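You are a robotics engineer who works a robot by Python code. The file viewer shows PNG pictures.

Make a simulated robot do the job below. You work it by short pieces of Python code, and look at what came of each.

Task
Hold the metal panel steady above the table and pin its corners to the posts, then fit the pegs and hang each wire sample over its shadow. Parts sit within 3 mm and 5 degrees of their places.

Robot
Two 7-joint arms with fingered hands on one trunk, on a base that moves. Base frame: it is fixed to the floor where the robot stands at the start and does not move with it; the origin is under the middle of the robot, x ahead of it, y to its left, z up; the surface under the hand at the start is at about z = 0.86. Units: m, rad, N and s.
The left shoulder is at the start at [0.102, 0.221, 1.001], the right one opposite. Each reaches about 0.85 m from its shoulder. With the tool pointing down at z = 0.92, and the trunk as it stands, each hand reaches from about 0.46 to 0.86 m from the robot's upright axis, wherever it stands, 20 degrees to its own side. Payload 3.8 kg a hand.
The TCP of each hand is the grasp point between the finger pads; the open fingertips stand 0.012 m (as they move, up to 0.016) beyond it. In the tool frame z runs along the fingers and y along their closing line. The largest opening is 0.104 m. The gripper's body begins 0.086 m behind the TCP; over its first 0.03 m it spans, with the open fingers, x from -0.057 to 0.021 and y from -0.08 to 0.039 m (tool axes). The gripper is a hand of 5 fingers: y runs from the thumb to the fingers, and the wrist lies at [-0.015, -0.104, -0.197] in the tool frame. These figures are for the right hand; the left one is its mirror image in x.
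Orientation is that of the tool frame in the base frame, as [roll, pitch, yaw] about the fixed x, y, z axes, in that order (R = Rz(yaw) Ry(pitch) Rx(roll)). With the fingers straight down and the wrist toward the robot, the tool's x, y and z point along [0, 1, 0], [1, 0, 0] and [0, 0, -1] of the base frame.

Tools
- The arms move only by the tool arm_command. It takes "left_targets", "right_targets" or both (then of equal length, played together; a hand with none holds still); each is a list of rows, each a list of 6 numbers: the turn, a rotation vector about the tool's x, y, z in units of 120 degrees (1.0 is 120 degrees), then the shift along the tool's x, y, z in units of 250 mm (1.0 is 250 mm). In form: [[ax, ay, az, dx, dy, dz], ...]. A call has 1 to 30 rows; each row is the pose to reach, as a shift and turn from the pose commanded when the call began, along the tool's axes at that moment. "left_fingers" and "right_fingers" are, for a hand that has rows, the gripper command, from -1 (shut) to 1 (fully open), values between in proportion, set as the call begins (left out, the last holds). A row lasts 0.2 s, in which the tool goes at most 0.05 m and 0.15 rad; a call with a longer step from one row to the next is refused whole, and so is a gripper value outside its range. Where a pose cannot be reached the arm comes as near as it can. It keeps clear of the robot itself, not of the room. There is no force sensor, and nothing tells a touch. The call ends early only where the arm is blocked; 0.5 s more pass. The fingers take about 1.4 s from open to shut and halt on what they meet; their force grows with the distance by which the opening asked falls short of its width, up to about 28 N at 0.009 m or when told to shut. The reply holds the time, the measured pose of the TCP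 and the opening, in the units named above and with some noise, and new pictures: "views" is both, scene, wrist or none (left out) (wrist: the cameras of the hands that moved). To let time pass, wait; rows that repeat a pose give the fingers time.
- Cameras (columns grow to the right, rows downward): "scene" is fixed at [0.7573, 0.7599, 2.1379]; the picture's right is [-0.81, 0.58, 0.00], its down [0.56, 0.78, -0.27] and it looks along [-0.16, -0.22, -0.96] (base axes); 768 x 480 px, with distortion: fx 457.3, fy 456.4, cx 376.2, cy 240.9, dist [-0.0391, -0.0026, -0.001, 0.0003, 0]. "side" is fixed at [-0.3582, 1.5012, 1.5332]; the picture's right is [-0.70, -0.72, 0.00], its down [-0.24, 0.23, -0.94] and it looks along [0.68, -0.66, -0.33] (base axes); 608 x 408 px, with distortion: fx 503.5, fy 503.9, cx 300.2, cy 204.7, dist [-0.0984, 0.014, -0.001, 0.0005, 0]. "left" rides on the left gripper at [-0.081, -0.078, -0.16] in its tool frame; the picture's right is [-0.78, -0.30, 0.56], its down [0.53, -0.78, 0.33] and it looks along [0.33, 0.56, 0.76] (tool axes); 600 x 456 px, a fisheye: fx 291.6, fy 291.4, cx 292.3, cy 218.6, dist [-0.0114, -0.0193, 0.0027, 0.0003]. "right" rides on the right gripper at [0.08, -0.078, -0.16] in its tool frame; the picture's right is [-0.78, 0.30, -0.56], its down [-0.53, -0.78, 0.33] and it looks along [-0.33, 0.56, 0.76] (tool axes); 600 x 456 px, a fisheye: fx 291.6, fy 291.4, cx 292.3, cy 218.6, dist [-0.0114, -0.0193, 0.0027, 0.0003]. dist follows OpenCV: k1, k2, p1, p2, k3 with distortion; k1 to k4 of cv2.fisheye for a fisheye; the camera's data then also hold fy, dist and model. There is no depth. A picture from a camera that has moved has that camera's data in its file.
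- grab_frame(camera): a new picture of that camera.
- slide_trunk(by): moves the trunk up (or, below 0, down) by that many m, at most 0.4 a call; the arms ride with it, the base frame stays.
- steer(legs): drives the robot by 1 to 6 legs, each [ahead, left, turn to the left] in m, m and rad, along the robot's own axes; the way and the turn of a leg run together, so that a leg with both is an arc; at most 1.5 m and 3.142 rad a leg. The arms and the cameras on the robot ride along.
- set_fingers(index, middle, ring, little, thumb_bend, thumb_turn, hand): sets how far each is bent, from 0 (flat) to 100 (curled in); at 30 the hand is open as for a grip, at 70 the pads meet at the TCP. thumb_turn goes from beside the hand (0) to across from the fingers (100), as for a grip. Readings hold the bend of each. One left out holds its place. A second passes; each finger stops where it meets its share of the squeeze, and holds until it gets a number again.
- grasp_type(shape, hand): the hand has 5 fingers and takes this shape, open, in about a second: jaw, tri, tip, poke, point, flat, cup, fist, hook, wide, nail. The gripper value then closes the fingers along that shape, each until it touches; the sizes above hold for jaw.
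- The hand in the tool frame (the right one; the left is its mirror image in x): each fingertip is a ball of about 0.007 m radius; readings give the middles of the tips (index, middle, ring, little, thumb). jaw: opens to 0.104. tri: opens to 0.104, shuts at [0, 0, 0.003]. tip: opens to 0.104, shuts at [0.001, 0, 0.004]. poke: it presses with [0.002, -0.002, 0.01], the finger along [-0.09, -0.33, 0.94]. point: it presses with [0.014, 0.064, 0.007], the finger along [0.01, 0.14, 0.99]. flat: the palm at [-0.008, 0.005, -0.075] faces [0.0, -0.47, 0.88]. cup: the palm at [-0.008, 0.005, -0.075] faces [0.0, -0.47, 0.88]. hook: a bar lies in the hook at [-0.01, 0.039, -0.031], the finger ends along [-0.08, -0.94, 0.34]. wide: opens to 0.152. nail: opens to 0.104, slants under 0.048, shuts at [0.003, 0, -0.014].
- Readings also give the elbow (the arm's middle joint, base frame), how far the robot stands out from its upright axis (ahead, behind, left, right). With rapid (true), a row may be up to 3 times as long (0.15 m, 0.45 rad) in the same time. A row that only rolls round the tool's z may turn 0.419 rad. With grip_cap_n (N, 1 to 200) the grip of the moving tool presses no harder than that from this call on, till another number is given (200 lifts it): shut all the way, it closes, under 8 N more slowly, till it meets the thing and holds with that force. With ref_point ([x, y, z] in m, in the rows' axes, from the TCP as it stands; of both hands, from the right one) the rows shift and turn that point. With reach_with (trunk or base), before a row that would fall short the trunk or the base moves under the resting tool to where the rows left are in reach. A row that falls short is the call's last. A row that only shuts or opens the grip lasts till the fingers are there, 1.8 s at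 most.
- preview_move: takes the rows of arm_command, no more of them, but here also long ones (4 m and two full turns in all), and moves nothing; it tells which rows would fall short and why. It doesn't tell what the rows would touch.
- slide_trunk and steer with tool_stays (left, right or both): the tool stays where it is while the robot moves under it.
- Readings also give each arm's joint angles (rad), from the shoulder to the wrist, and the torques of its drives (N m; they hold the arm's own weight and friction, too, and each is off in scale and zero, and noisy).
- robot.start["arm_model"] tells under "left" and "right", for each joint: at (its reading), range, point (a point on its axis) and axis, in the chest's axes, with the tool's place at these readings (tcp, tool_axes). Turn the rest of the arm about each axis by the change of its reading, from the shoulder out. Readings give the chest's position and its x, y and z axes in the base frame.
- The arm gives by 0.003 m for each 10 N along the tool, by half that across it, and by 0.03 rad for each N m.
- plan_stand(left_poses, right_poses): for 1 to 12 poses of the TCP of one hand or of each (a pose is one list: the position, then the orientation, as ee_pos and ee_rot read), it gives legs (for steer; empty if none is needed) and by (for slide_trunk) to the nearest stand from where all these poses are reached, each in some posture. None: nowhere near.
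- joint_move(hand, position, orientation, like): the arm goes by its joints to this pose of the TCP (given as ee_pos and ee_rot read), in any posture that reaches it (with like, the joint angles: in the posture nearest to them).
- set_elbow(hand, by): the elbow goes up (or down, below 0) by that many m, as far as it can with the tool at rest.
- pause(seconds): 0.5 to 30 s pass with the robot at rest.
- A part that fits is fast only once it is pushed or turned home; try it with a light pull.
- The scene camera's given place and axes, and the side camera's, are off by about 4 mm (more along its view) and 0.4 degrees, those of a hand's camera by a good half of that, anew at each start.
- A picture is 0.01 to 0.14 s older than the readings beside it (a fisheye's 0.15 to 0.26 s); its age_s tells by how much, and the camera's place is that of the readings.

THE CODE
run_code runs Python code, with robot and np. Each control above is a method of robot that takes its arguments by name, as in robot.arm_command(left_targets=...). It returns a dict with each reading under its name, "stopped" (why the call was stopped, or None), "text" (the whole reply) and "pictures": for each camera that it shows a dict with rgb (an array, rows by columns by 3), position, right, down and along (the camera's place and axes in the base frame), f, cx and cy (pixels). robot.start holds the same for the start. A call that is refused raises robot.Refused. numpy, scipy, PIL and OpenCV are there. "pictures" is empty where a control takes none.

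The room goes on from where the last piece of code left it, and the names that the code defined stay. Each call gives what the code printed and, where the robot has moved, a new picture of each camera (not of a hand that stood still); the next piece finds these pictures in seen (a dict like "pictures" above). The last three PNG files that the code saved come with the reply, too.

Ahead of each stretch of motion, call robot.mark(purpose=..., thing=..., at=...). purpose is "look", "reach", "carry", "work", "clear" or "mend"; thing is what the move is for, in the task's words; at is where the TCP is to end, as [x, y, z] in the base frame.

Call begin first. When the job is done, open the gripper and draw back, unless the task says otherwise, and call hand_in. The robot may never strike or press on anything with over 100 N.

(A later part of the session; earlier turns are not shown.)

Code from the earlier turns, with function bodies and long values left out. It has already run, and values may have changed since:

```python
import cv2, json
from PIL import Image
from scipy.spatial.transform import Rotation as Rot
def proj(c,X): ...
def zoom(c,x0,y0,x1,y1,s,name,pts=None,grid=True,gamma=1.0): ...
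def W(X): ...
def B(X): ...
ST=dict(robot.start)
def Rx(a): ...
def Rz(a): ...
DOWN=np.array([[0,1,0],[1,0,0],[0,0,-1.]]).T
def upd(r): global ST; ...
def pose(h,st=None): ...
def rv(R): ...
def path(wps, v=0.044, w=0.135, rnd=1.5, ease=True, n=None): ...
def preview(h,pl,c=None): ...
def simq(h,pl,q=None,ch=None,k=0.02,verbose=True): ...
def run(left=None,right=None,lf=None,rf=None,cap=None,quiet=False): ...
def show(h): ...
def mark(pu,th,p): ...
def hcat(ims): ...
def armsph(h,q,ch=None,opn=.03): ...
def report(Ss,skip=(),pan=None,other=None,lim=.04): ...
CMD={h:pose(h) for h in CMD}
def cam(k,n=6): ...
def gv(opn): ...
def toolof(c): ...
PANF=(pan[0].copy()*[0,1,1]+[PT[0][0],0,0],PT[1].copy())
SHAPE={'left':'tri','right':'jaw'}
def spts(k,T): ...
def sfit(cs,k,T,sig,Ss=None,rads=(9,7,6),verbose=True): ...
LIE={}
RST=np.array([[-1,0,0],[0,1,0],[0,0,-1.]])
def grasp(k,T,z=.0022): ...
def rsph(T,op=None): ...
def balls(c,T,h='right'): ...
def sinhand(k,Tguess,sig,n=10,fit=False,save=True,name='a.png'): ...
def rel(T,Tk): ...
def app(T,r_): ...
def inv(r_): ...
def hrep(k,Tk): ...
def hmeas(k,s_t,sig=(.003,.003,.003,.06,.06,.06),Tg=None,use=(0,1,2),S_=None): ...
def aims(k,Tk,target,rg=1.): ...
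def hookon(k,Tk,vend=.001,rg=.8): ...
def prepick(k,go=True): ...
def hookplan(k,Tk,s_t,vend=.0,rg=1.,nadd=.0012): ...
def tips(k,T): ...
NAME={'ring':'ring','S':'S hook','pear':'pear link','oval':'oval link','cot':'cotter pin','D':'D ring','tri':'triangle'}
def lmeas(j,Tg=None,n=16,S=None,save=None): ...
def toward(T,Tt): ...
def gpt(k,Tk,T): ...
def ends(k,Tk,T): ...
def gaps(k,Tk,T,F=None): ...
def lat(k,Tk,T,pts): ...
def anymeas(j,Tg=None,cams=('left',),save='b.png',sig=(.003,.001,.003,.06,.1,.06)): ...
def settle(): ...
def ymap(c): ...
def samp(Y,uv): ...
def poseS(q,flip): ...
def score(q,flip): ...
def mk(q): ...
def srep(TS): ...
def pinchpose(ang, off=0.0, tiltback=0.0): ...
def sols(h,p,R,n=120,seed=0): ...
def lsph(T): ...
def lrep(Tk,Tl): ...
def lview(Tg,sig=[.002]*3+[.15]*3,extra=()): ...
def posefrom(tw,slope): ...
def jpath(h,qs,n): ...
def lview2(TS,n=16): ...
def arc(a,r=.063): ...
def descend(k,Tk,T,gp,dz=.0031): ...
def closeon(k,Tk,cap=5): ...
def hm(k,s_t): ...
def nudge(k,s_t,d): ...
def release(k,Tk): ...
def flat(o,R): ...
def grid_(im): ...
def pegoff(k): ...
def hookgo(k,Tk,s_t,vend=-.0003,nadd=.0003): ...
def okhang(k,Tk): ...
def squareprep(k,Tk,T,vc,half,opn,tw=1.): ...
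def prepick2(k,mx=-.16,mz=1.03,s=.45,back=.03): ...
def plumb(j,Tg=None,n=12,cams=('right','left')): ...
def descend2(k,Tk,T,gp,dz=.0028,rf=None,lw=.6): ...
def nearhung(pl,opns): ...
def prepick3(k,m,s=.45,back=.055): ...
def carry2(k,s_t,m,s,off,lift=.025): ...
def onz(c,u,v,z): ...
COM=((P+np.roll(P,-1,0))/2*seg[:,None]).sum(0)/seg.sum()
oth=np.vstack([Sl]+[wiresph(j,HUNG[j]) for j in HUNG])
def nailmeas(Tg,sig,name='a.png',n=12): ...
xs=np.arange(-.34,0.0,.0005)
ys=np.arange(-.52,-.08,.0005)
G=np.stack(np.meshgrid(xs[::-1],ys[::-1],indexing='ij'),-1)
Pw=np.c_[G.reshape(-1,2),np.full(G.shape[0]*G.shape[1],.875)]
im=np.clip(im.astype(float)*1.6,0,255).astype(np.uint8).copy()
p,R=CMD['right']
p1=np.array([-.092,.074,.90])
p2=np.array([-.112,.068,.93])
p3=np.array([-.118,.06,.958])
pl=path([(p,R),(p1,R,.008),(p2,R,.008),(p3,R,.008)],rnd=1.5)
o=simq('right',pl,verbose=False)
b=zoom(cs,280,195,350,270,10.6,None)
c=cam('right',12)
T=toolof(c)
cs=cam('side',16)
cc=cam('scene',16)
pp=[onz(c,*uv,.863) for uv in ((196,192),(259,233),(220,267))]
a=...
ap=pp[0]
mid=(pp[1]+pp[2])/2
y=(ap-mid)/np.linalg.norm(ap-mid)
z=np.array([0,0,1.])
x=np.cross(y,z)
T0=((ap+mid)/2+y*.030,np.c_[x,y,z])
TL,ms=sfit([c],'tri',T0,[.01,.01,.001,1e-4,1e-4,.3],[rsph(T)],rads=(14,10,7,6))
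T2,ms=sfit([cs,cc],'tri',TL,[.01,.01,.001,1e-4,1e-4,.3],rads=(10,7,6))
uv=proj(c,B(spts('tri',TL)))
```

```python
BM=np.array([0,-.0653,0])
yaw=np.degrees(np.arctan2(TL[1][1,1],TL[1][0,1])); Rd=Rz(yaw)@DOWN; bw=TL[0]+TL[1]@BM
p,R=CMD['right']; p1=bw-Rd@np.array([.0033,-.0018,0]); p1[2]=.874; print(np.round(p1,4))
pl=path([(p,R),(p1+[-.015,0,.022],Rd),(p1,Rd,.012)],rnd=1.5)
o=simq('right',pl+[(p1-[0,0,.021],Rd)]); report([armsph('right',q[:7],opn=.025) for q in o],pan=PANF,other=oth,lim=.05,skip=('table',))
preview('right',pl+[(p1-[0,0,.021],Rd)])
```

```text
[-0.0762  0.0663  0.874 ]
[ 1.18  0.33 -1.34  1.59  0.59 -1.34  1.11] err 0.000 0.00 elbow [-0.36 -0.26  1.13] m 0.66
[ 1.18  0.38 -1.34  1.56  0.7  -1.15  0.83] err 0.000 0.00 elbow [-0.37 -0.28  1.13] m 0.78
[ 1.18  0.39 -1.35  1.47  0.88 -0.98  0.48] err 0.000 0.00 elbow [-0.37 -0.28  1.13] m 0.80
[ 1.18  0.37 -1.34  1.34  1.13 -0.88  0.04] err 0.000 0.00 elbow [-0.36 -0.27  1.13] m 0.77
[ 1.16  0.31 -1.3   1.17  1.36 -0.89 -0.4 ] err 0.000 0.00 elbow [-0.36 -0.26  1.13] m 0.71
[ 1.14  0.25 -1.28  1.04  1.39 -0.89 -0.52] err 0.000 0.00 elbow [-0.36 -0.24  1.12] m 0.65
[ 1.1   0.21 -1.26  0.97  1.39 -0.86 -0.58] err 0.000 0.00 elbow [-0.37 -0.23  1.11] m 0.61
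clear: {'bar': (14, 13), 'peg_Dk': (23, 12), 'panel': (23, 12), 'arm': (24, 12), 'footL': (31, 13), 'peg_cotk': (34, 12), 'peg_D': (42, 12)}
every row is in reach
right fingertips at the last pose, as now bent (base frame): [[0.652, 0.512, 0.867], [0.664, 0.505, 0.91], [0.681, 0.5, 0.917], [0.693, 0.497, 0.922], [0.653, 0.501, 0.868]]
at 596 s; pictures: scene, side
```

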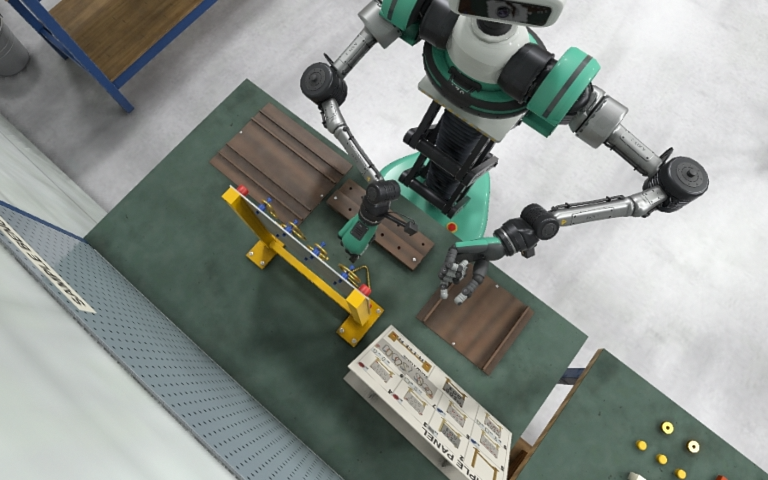

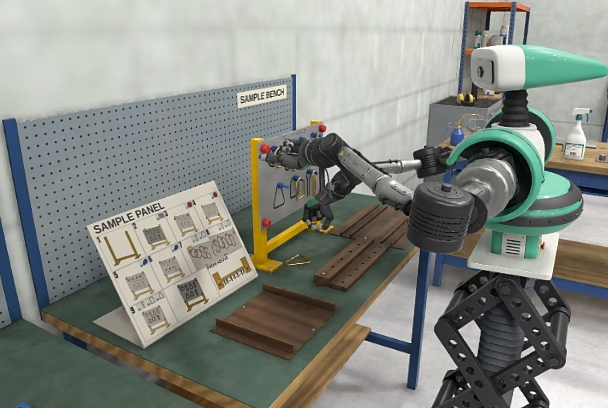

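```python
mark('mend','wire sample (%s)'%NAME['tri'],p1-[0,0,.021])
run(right=pl,rf=gv(.015)); settle()
def nailmeas(Tg,sig,name='a.png',n=12,ref=BM):
    ft=np.array(ST['right_fingertips']); print('tips',np.round(ft[[0,4]]*1e3,1).tolist(),ST['right_opening'])
    c=cam('right',n); T=toolof(c)
    Tq,ms=sfit([c],'tri',Tg(T) if callable(Tg) else Tg,sig,[rsph(T)])
    Rr=T[1].T@Tq[1]
    print('ref in tool',np.round(T[1].T@(Tq[0]+Tq[1]@ref-T[0])*1e3,1),'COM',np.round(T[1].T@(Tq[0]+Tq[1]@np.r_[COM,0]-T[0])*1e3,1),'normal in tool',np.round(Rr[:,2],3),'apex dir',np.round(np.degrees(np.arctan2(Rr[0,1],Rr[1,1])),1))
    uv=proj(c,B(spts('tri',Tq))); zoom(c,220,140,410,330,4.7,name,np.r_[uv[::2],balls(c,T)])
    return Tq,T
TL1,T=nailmeas(TL,[.004,.004,.001,1e-4,1e-4,.1]); print(np.round(TL1[0],4))
```

```text
["right joints allow a turn about the tool's z of: [2.269, -0.524]"]
right p [-0.076   0.0648  0.8729] dp [ 0.2 -1.5 -1.1] dr [-0.08  0.04  0.02] open 0.0142 q [ 1.15  0.25 -1.31  1.04  1.42 -0.87 -0.52] el [-0.36 -0.24  1.12]
tips [[3.3, 15.4, -13.3], [2.9, -15.4, -14.6]] 0.0142
   tri n [68] rms [0.21]
ref in tool [ 4.9 -0.5 10. ] COM [ 4.8 28.3  9.9] normal in tool [-0.    -0.003 -1.   ] apex dir -0.2
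[-0.0519  0.1261  0.8633]
at 600 s; pictures: scene, right, side, a.png
```

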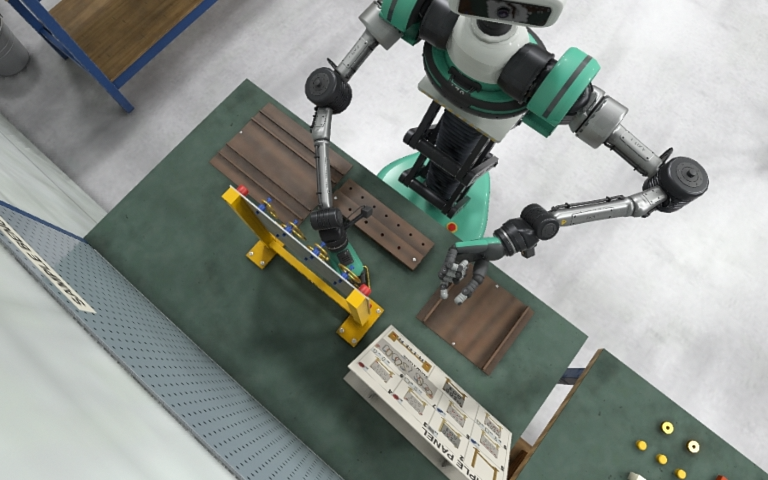

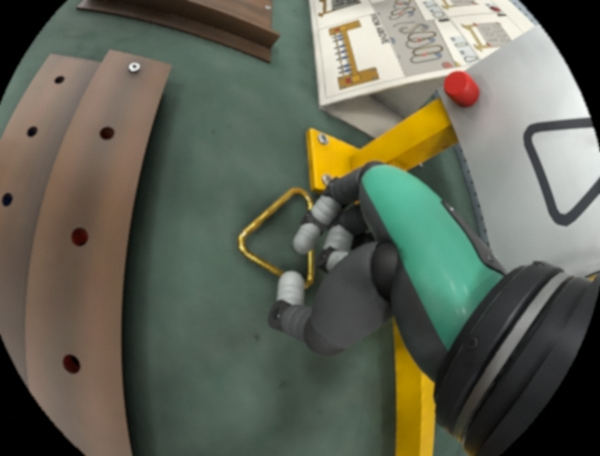

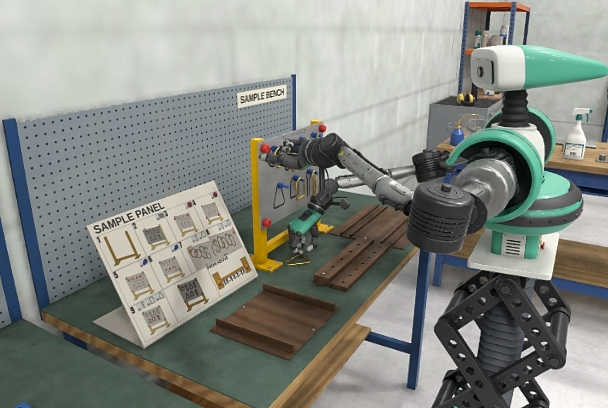

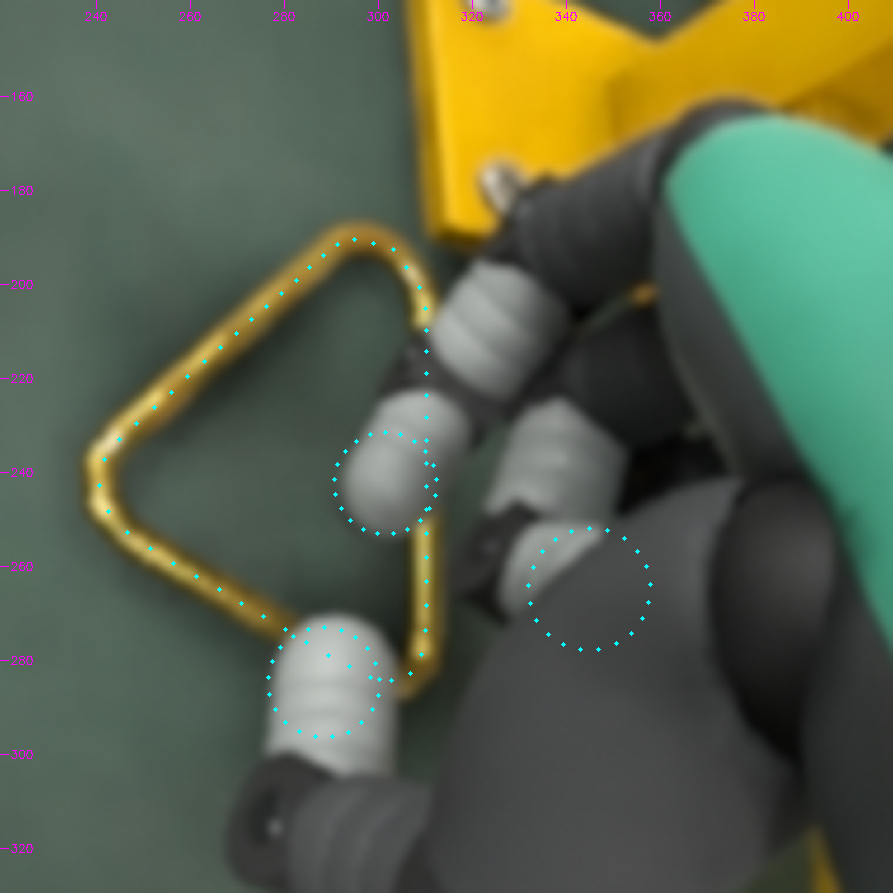

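```python
TL=TL1
p,R=CMD['right']; p1=p+R@np.array([.0012,0,0]); p1[2]=.8520; print(np.round(p1,4))
run(right=path([(p,R),(p1+[0,0,.007],R,.008),(p1,R,.004)],rnd=1))
print(np.round(np.array(ST['right_fingertips'])[[0,4]]*1e3,1).tolist())
run(right=[CMD['right']],rf=-1,cap=5); settle(); show('right')
TL1,T=nailmeas(TL,[.004,.004,.003,.1,.1,.1])
cs=cam('side',12); zoom(cs,270,220,340,275,13,'b.png')
```

```text
[-0.0773  0.0668  0.852 ]
["right joints allow a turn about the tool's z of: [2.094, -0.349]"]
right p [-0.0766  0.0673  0.8521] dp [0.7 0.5 0.1] dr [ 0.01 -0.07  0.02] open 0.0141 q [ 1.12  0.22 -1.3   0.98  1.42 -0.84 -0.57] el [-0.36 -0.23  1.11]
[[2.7, 13.8, -14.6], [2.9, -15.4, -14.6]]
["right joints allow a turn about the tool's z of: [2.094, -0.349]"]
right p [-0.076   0.0678  0.8531] dp [1.3 1.  1.1] dr [ 0.14 -0.06  0.02] open 0.0055 q [ 1.12  0.22 -1.3   0.98  1.42 -0.84 -0.56] el [-0.36 -0.23  1.11]
right p [-0.0759  0.0677  0.8531] dp [1.4 0.9 1.1] dr [ 0.03 -0.01  0.02] open 0.0016 q [ 1.12  0.22 -1.3   0.98  1.42 -0.84 -0.56] el [-0.36 -0.23  1.11]
tips [[5.1, 4.7, -14.0], [3.2, -9.2, -15.9]] 0.0016
   tri n [54] rms [0.19]
ref in tool [  5.   -2.4 -11.2] COM [  4.8  26.4 -11.1] normal in tool [-0.022  0.001 -1.   ] apex dir -0.4
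at 603 s; pictures: scene, right, side, a.png, b.png
```

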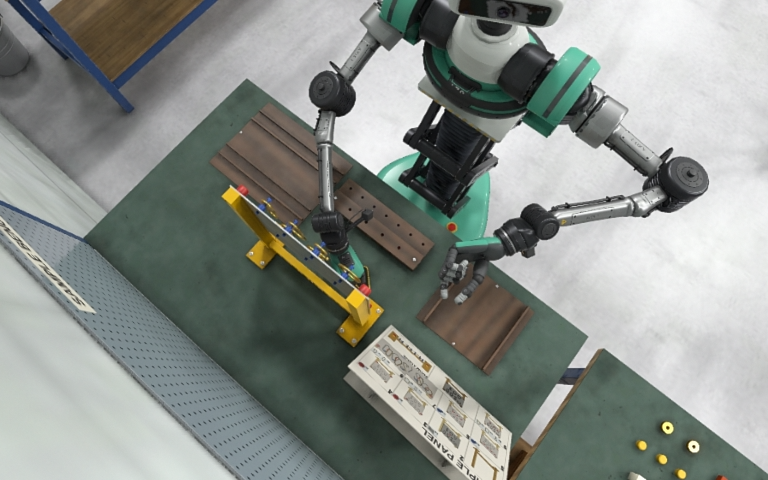

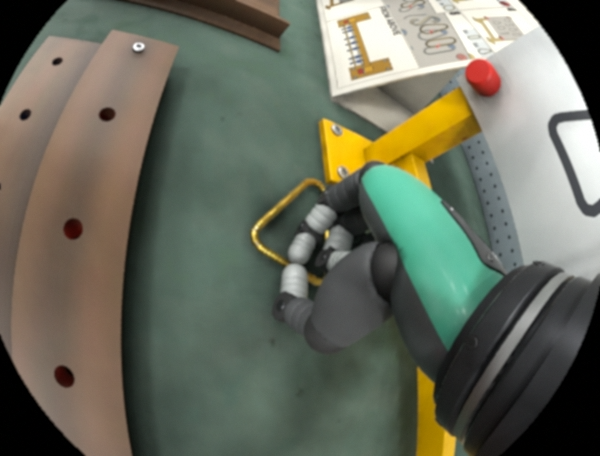

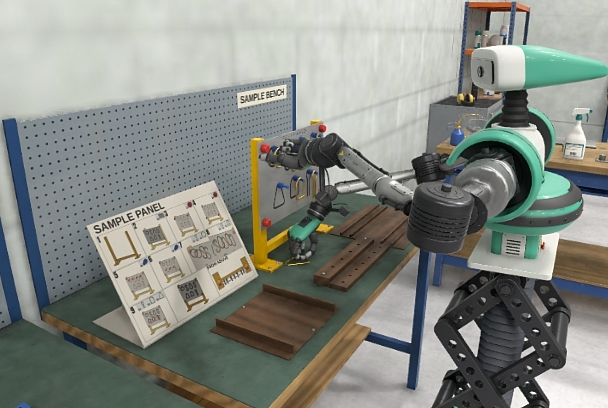

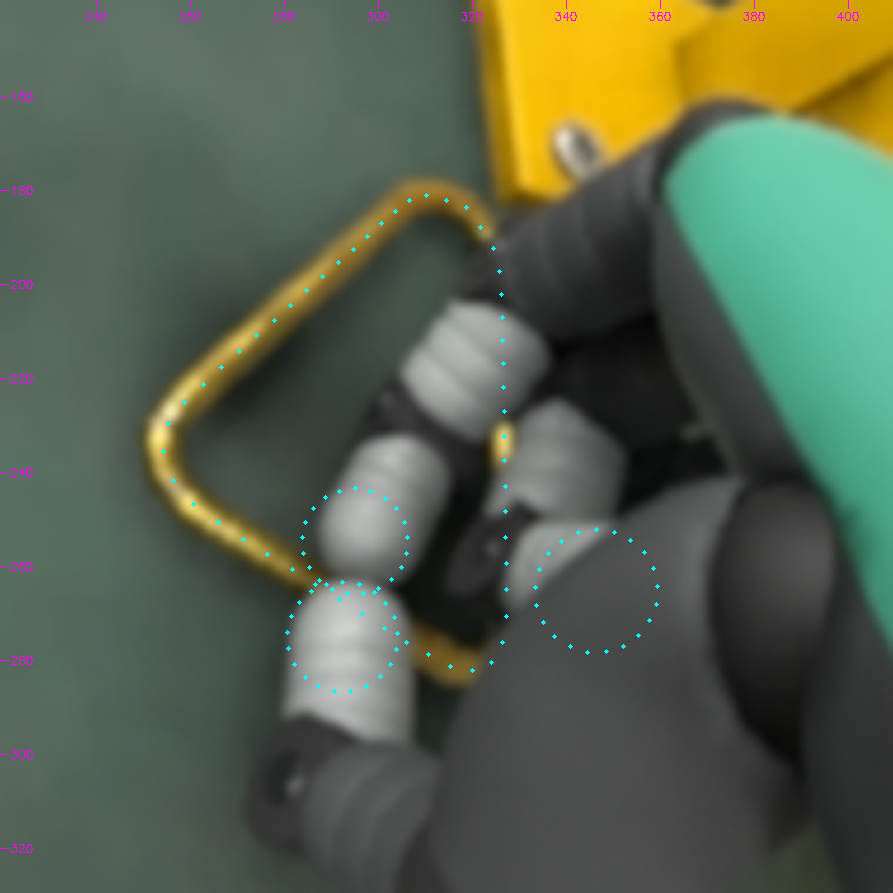

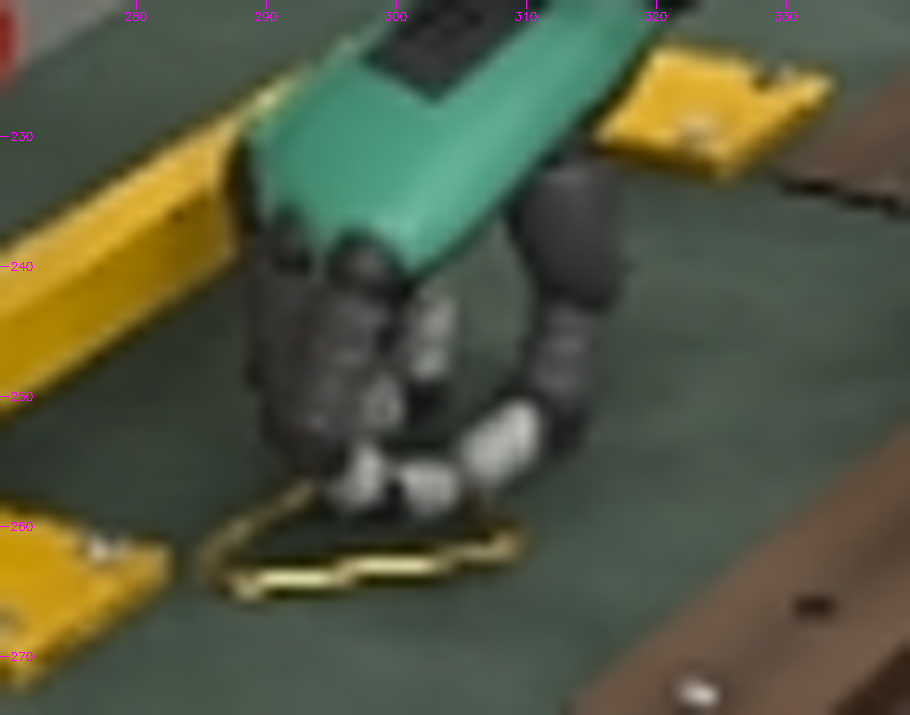

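```python
s_n=rel(T,TL1)
p,R=CMD['right']; G=np.array([.004,-.0024,0]); w0=p+R@G
def wp(x,y,h,yw):
    Rr=Rz(yw)@DOWN; q=np.array([x,y,0])-Rr@G; q[2]=.8531+h; return q,Rr
ws=[(p,R),(p+[0,0,.010],R,.006),wp(w0[0]-.012,w0[1]-.002,.026,56)+(.010,),wp(w0[0]-.030,w0[1]-.003,.038,42)+(.010,),wp(-.128,w0[1]-.004,.041,30)+(.010,)]
pl=path(ws,w=.10,rnd=1.5)
o=simq('right',pl,verbose=False); print(len(pl),o[:,12].min()); report([armsph('right',q[:7],opn=.01) for q in o],pan=PANF,other=oth,lim=.05,skip=('table',))
mark('mend','wire sample (%s)'%NAME['tri'],wp(-.238,w0[1]-.004,.031,0)[0])
run(right=pl); settle()
def tilted(T,ang):
    Tq=app(T,s_n); b=Tq[0]+Tq[1]@BM; Rr=Tq[1]@Rx(-ang); return b-Rr@BM,Rr
TL2,T=nailmeas(lambda T:tilted(T,35),[.004,.004,.006,.25,.25,.15])
cs=cam('side',12); zoom(cs,280,210,360,275,12,'b.png')
```

```text
10 0.6244367121871636
clear: {'bar': (15, 0), 'arm': (27, 0), 'peg_Dk': (29, 1), 'panel': (30, 2), 'trayR': (30, 9), 'footL': (35, 0), 'peg_cotk': (40, 1), 'peg_D': (46, 1)}
["right joints allow a turn about the tool's z of: [1.92, -1.571]"]
right p [-0.1234  0.0605  0.8915] dp [ 0.6  0.5 -2.6] dr [-0.17  0.07 -0.1 ] open 0.0 q [ 1.13  0.42 -1.4   1.56  0.71 -1.01  0.73] el [-0.37 -0.29  1.12]
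tips [[5.1, 4.7, -14.0], [3.2, -10.0, -14.5]] 0.0
   tri n [55] rms [0.33]
ref in tool [  5.5  -3.1 -11.4] COM [ 2.6 20.8  4.5] normal in tool [ 0.162  0.559 -0.813] apex dir -7.1
at 606 s; pictures: scene, right, side, a.png, b.png
```

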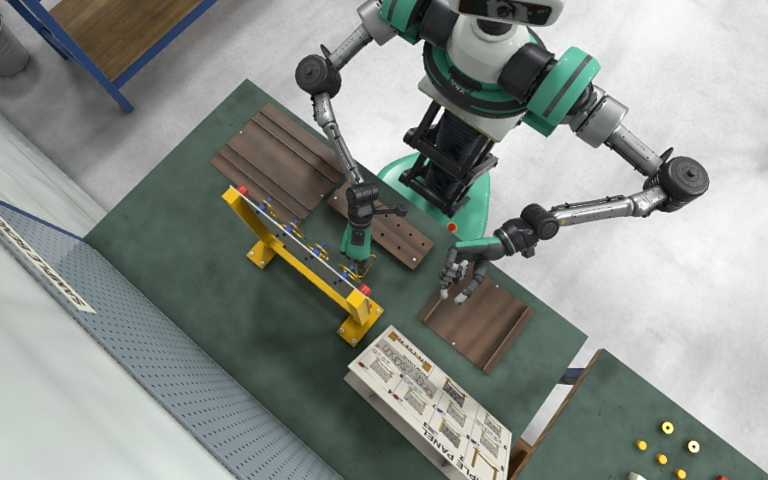

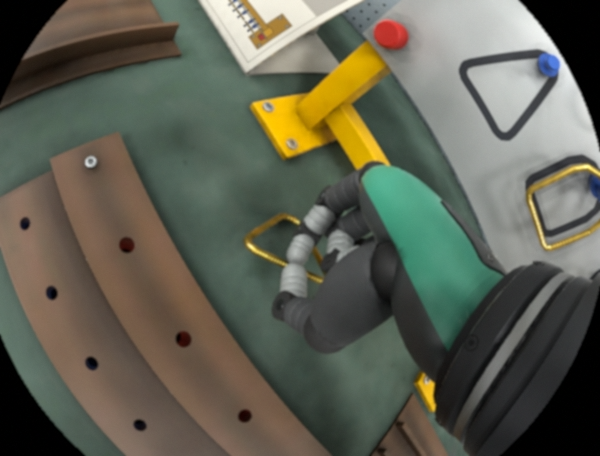

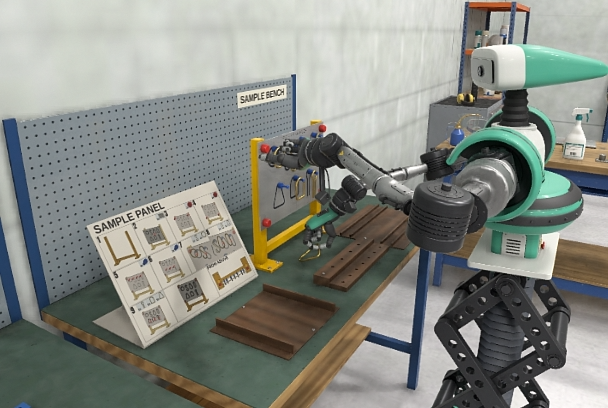

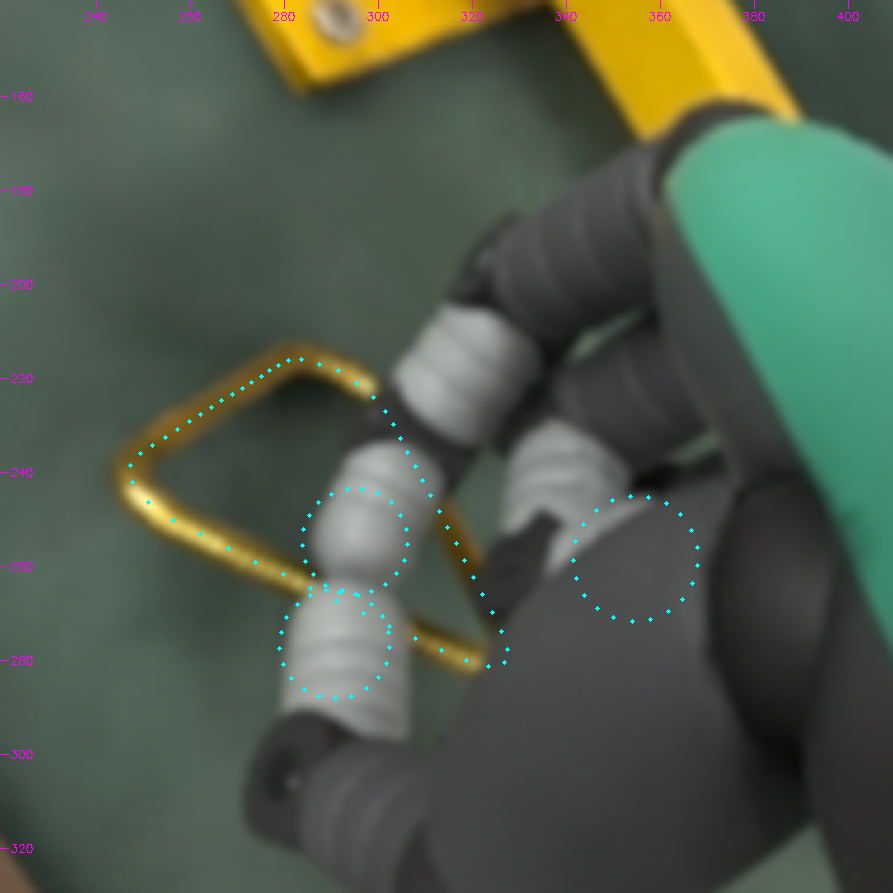

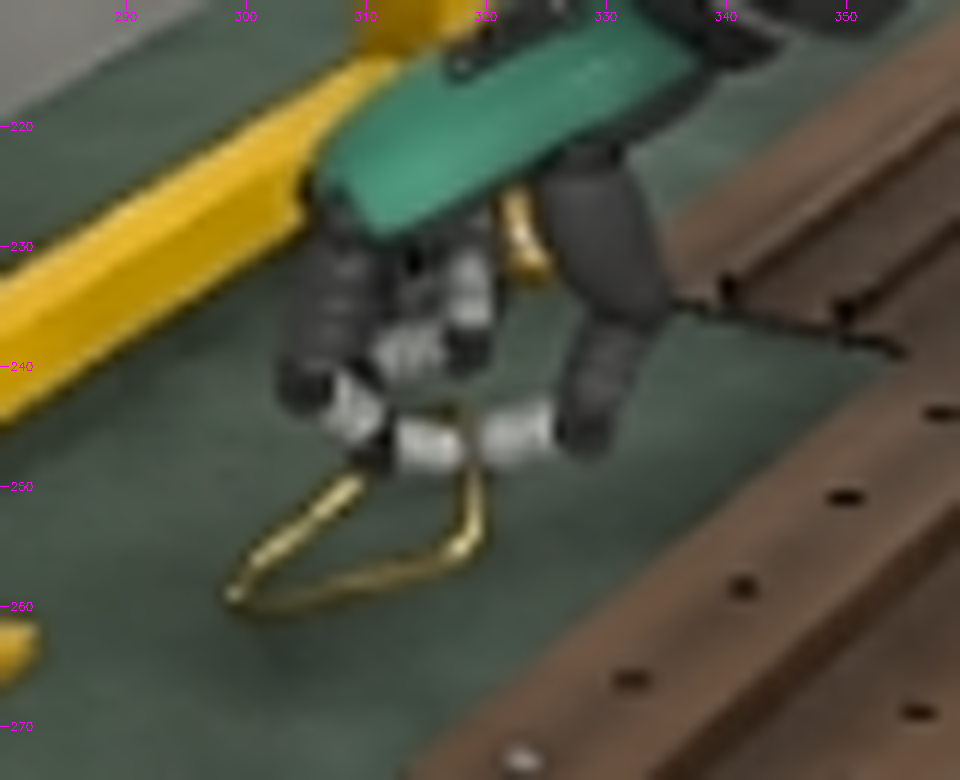

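```python
p,R=CMD['right']; y0=w0[1]-.004
ws=[(p,R),wp(-.148,y0,.047,13)+(.010,),wp(-.180,y0,.048,3)+(.012,),wp(-.205,y0,.042,0)+(.010,),wp(-.237,y0,.0345,0)+(.010,)]
pl=path(ws,w=.10,rnd=1.5)
o=simq('right',pl,verbose=False); print(len(pl),o[:,12].min(),np.round(o[-1,:7],2))
run(right=pl); settle()
TL2,T=nailmeas(lambda T:tilted(T,4),[.004,.004,.006,.25,.25,.15]); print(np.round(TL2[0],4),'base',np.round(TL2[0]+TL2[1]@BM,4),'apex dir',np.round(np.degrees(np.arctan2(TL2[1][1,1],TL2[1][0,1])),1))
cs=cam('side',12); zoom(cs,310,220,390,285,12,'b.png')
```

```text
14 0.433083061506248 [ 0.92  0.39 -1.41  1.92  0.29 -1.57  1.42]
["right joints allow a turn about the tool's z of: [0.698, -4.014]"]
right p [-0.2346  0.0581  0.8874] dp [ 0.  -0.1 -0.2] dr [-0.06 -0.09 -0.  ] open 0.0 q [ 0.99  0.4  -1.46  1.92  0.33 -1.56  1.46] el [-0.39 -0.28  1.08]
tips [[4.0, 4.0, -13.6], [2.4, -9.7, -16.1]] 0.0
   tri n [51] rms [0.32]
ref in tool [  6.   -2.9 -11.4] COM [ 2.  25.5 -8.5] normal in tool [ 0.005  0.102 -0.995] apex dir -7.9
[-0.1704  0.0552  0.8923] base [-0.2347  0.0643  0.8988] apex dir -8.0
at 609 s; pictures: scene, right, side, a.png, b.png
```

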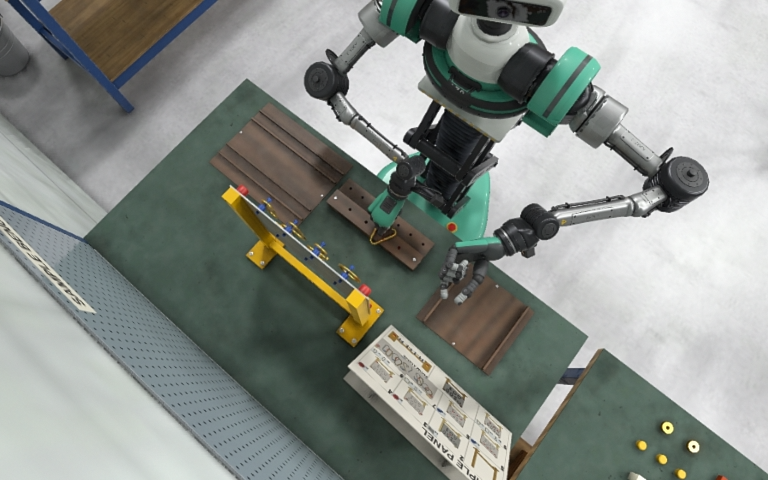

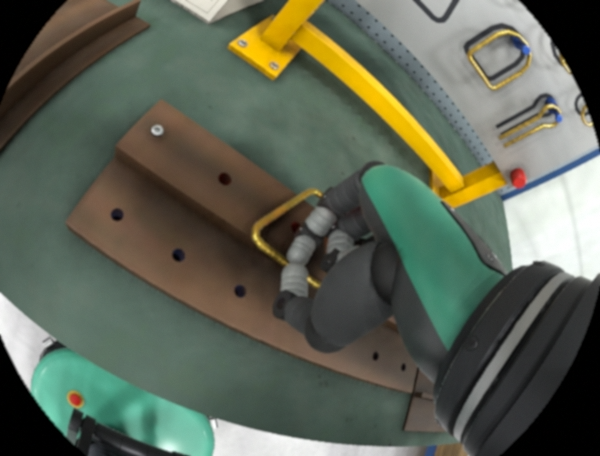

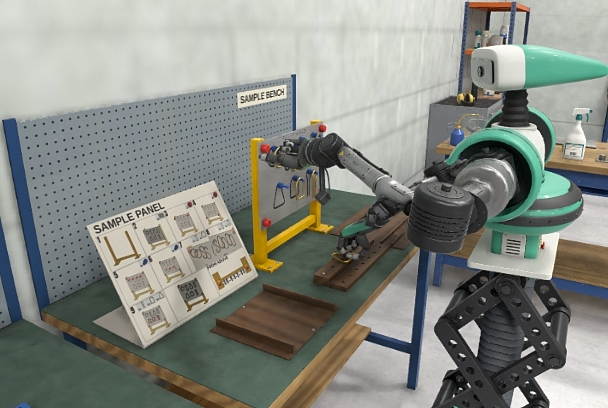

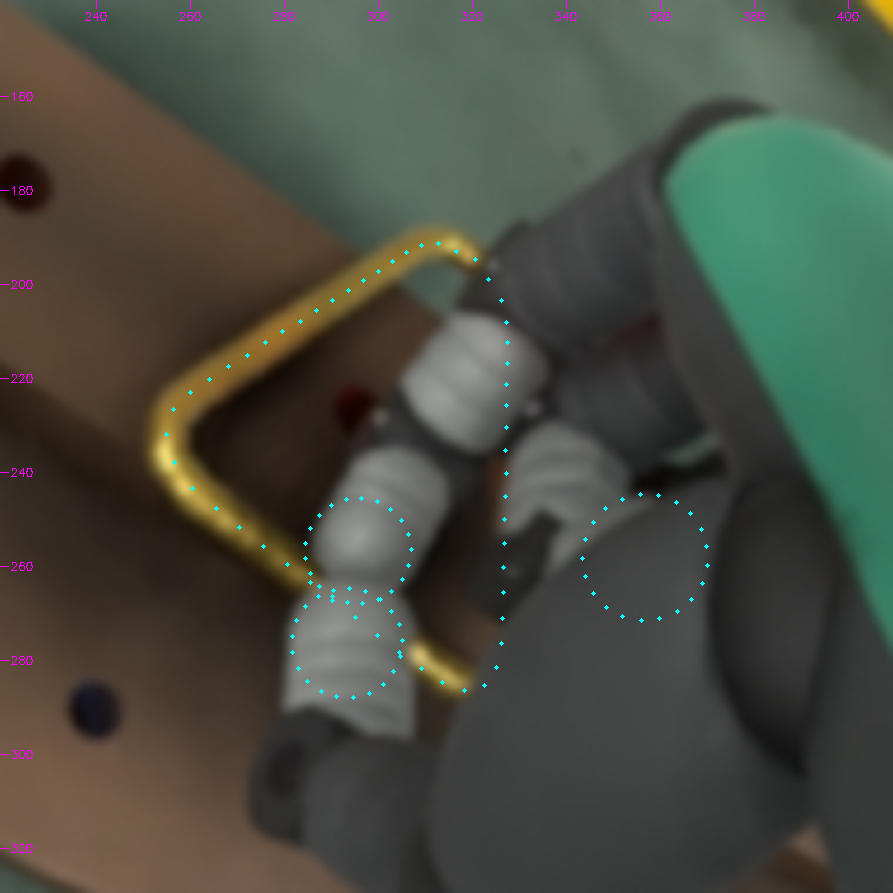

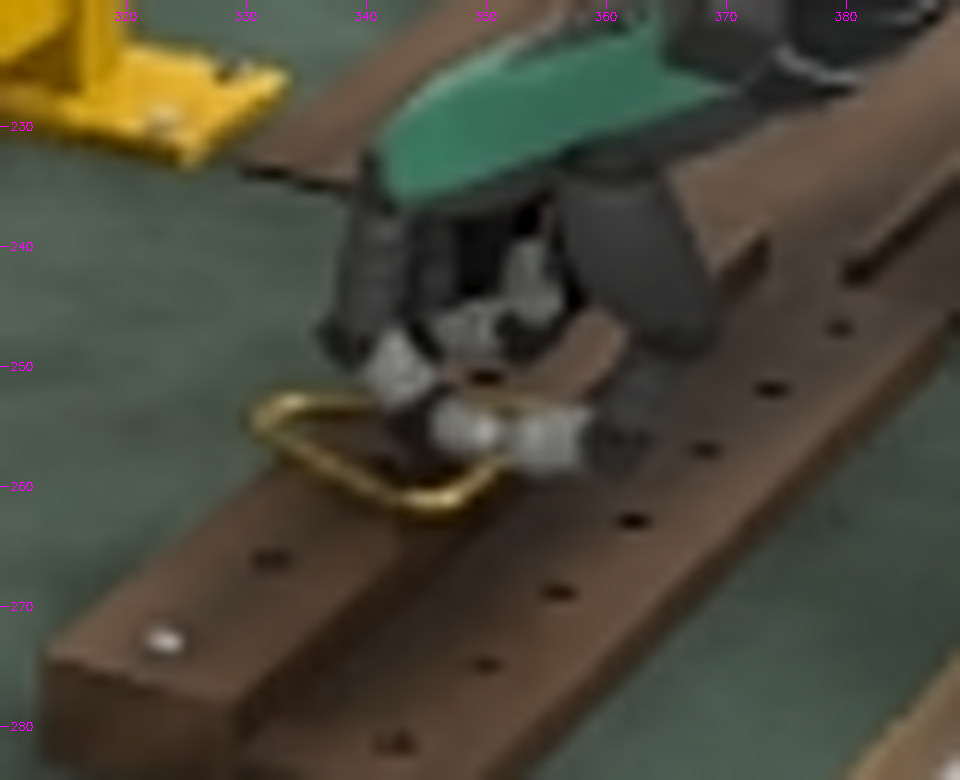

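```python
p,R=CMD['right']; p1=p+[-.002,0,-.0045]
run(right=path([(p,R),(p1,R,.003)],rnd=1),quiet=True)
run(right=[CMD['right']],rf=gv(.016),quiet=True); settle()
print(np.round(np.array(ST['right_fingertips'])[[0,4]]*1e3,1).tolist(),ST['right_opening'])
c=cam('right',8); T=toolof(c)
Tg=(np.array([TL2[0][0]-.002,TL2[0][1],.892]),Rz(-8)@np.c_[[0,-1,0],[1,0,0],[0,0,1]].astype(float))
TL3,ms=sfit([c],'tri',Tg,[.004,.004,.002,1e-4,1e-4,.1],[rsph(T)]); print(np.round(TL3[0],4),np.round(np.degrees(np.arctan2(TL3[1][1,1],TL3[1][0,1])),1),'base in tool',np.round(T[1].T@(TL3[0]+TL3[1]@BM-T[0])*1e3,1))
uv=proj(c,B(spts('tri',TL3))); zoom(c,220,140,410,330,4.7,'a.png',np.r_[uv[::2],balls(c,T)])
```

```text
["right joints allow a turn about the tool's z of: [0.698, -4.014]"]
["right joints allow a turn about the tool's z of: [0.698, -4.014]"]
[[2.7, 16.1, -13.6], [3.1, -16.4, -14.9]] 0.0163
   tri n [57] rms [0.44]
[-0.1713  0.0553  0.8936] -7.7 base in tool [  5.5  -2.6 -10.7]
at 612 s; pictures: scene, right, side, a.png
```

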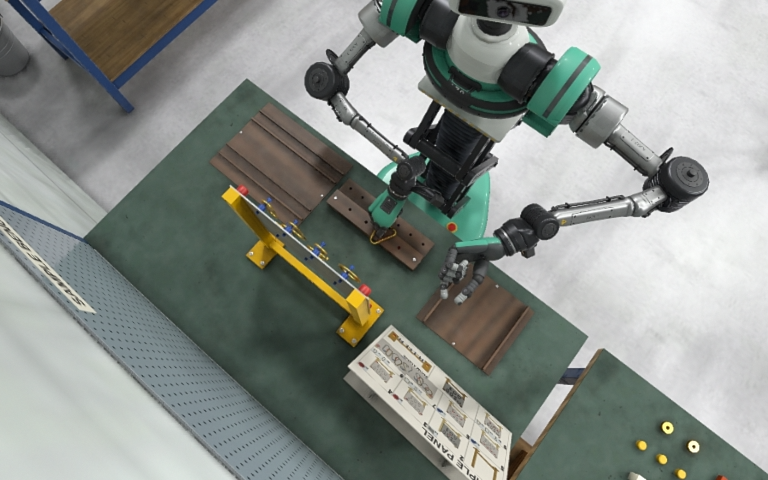

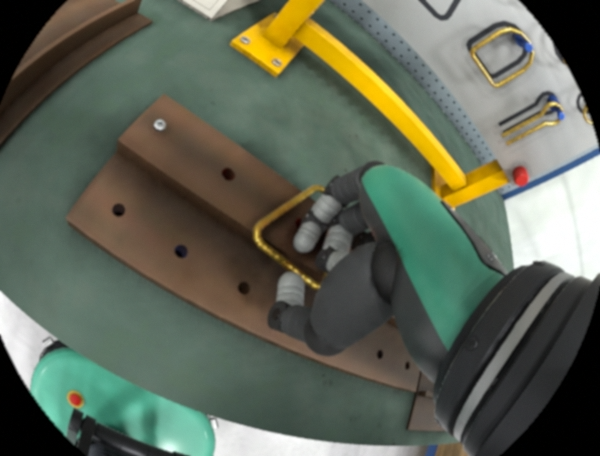

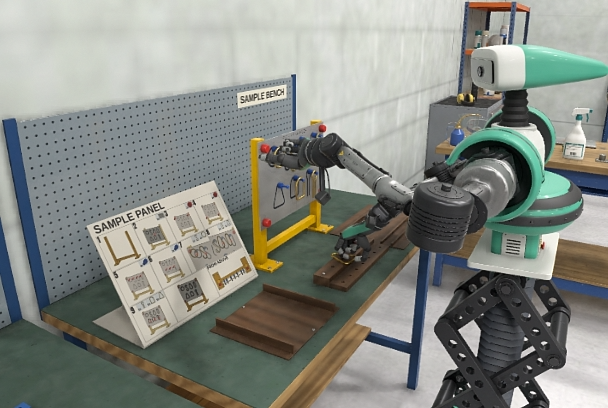

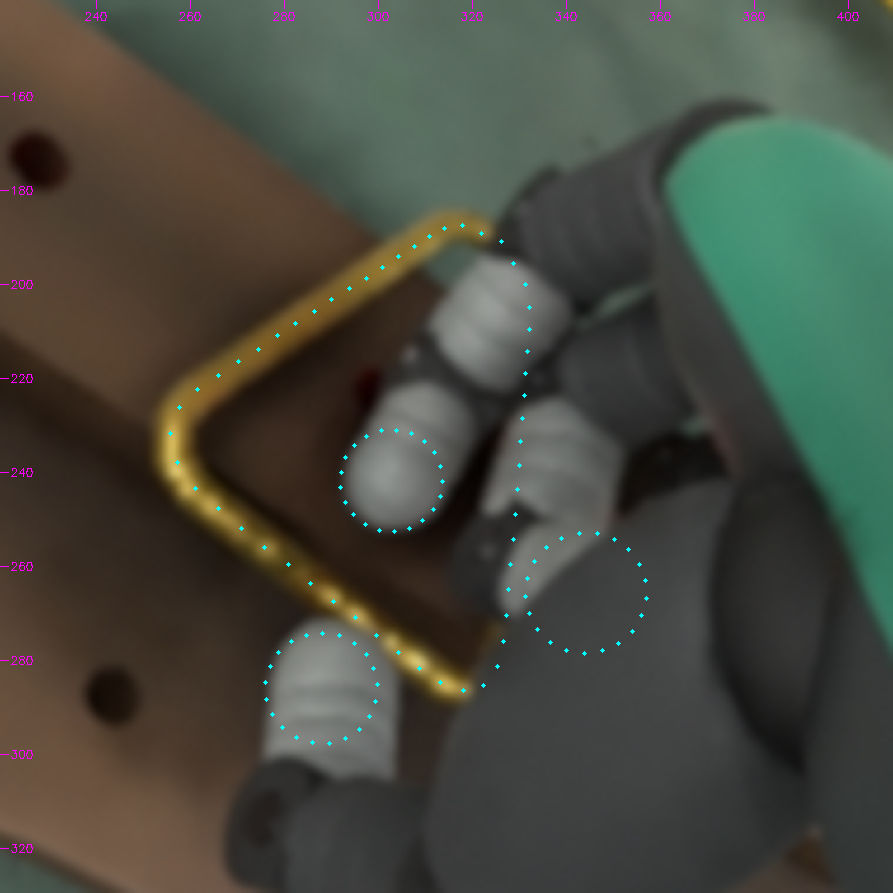

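```python
k='tri'; LIE[k]=(np.array([TL3[0][0],TL3[0][1],.8925]),TL3[1])
p,R=CMD['right']; g,Rg=grasp(k,LIE[k]); pre=g+[0,0,.03]
pl=path([(p,R),(p+[-.002,0,.016],R,.007),(pre,Rg,.015)],rnd=1)
mark('reach','wire sample (%s)'%NAME[k],g)
run(right=pl)
r=upd(robot.grasp_type(shape='tri',hand='right')); SHAPE['right']='tri'; settle()
print(np.round(np.array(ST['right_fingertips'])*1e3,1).tolist(),ST['right_opening'])
Tk,T,gp,c=sinhand(k,LIE[k],[.004,.004,.002,1e-4,1e-4,.06],n=16); print(np.round(Tk[0],4)); show('right')
```

```text
["right joints allow a turn about the tool's z of: [1.745, -4.014]"]
right p [-0.2039  0.0596  0.9241] dp [-1.7  0.1 -0.6] dr [-0.05  0.04 -0.18] open 0.0163 q [ 1.03  0.33 -1.36  1.84  0.38 -1.67  1.48] el [-0.38 -0.26  1.09]
[[9.3, 57.5, 2.5], [-8.5, 59.7, 4.0], [-25.2, -6.9, -55.7], [-35.7, -8.7, -62.7], [0.0, -58.6, 2.0]] 0.0985
   tri n [89] rms [0.39]
   grasp point in tool [-1.9  0.2 33.7] turn [-0.  -0.  -0.7]
[-0.1697  0.0542  0.8901]
right p [-0.2041  0.0593  0.9238] dp [-1.8 -0.2 -0.9] dr [-0.05  0.04 -0.18] open 0.0985 q [ 1.03  0.33 -1.37  1.85  0.38 -1.67  1.48] el [-0.38 -0.26  1.09]
at 615 s; pictures: scene, right, side, a.png
```

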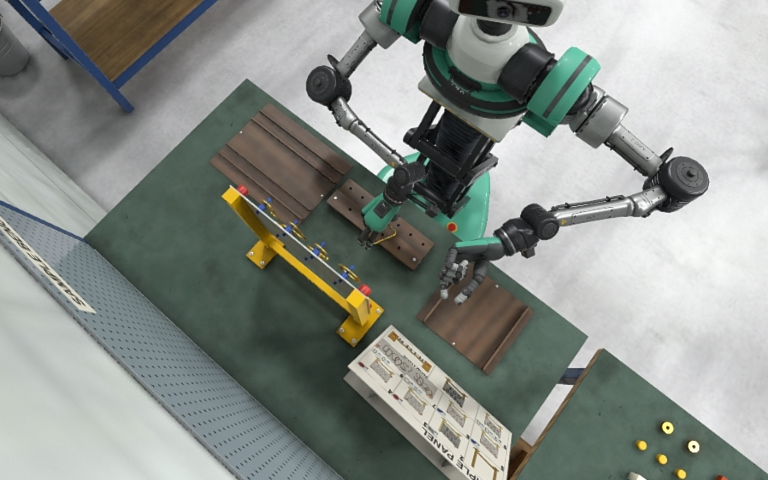

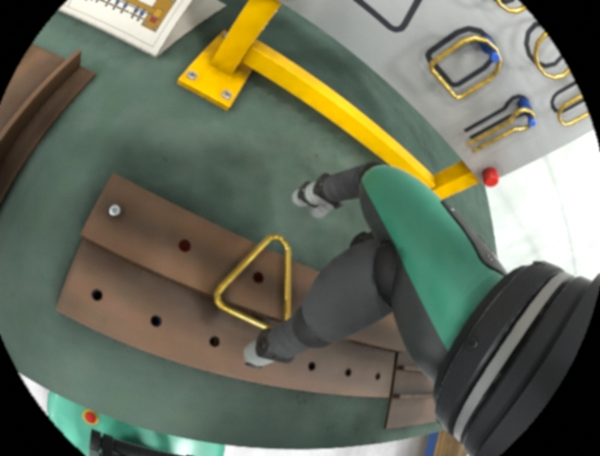

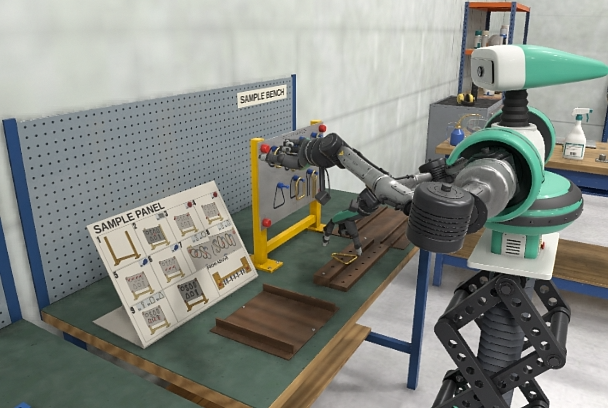

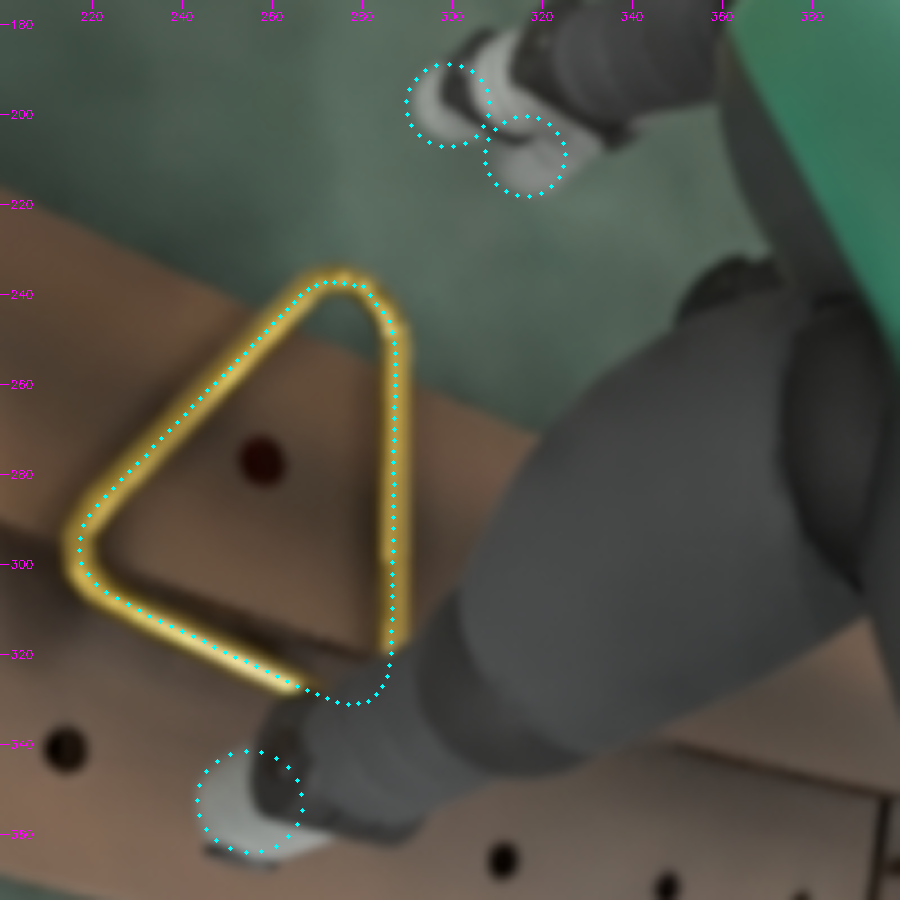

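```python
Tk,T,gp,c=sinhand(k,LIE[k],[.004,.004,.0002,1e-4,1e-4,.06],n=12,save=False); print(np.round(Tk[0],4))
p,R=CMD['right']; yaw=rv(T[1].T@Tk[1]@RST)[2]; R1=R@Rot.from_rotvec([0,0,yaw]).as_matrix()
lag=pose('right')[0]-p
p1=p+R@(gp-[0,.0003,0])+.5*lag*[1,1,0]; p1[2]=.8967
run(right=path([(p,R),(p1+[0,0,.012],R1,.014),(p1,R1,.006)],rnd=1),rf=gv(.086)); settle()
zs=[]
for i in range(4):
    zs.append(W(robot.pause(seconds=0.5)['right_ee_pos'])[2] if False else pose('right')[0][2])
Tk,T,gp,c=sinhand(k,Tk,[.004,.004,.0002,1e-4,1e-4,.06],n=12); ends(k,Tk,T); print('tool z',np.round(T[0],4))
Tk2,T,gp2,c=sinhand(k,Tk,[.004,.004,.004,1e-4,1e-4,.06],n=12,save=False)
print(np.round(np.array(ST['right_fingertips'])[[0,1,4]]*1e3,1).tolist(),ST['right_opening'])
```

```text
tri n [89] rms [0.33]
   grasp point in tool [-1.7  0.  33.2] turn [-0.  -0.  -0.7]
[-0.1699  0.0544  0.8906]
["right joints allow a turn about the tool's z of: [1.745, -4.014]"]
right p [-0.2024  0.059   0.8958] dp [ 1.3  1.2 -0.9] dr [ 0.    0.03 -0.34] open 0.0857 q [ 1.01  0.34 -1.41  1.81  0.35 -1.61  1.5 ] el [-0.39 -0.26  1.09]
   tri n [77] rms [0.32]
   grasp point in tool [-1.1 -0.3  4.8] turn [-0.1 -0.1 -0.2]
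   top wire in tool [-1.  33.7  4.8] bottom [ -1.2 -34.3   4.8]
tool z [-0.201   0.0596  0.8954]
   tri n [77] rms [0.32]
   grasp point in tool [-1.1 -0.3  4.7] turn [-0.1 -0.1 -0.2]
[[9.5, 48.8, 3.3], [-8.7, 50.9, 3.4], [0.0, -50.5, 3.1]] 0.0857
at 617 s; pictures: scene, right, side, a.png
```

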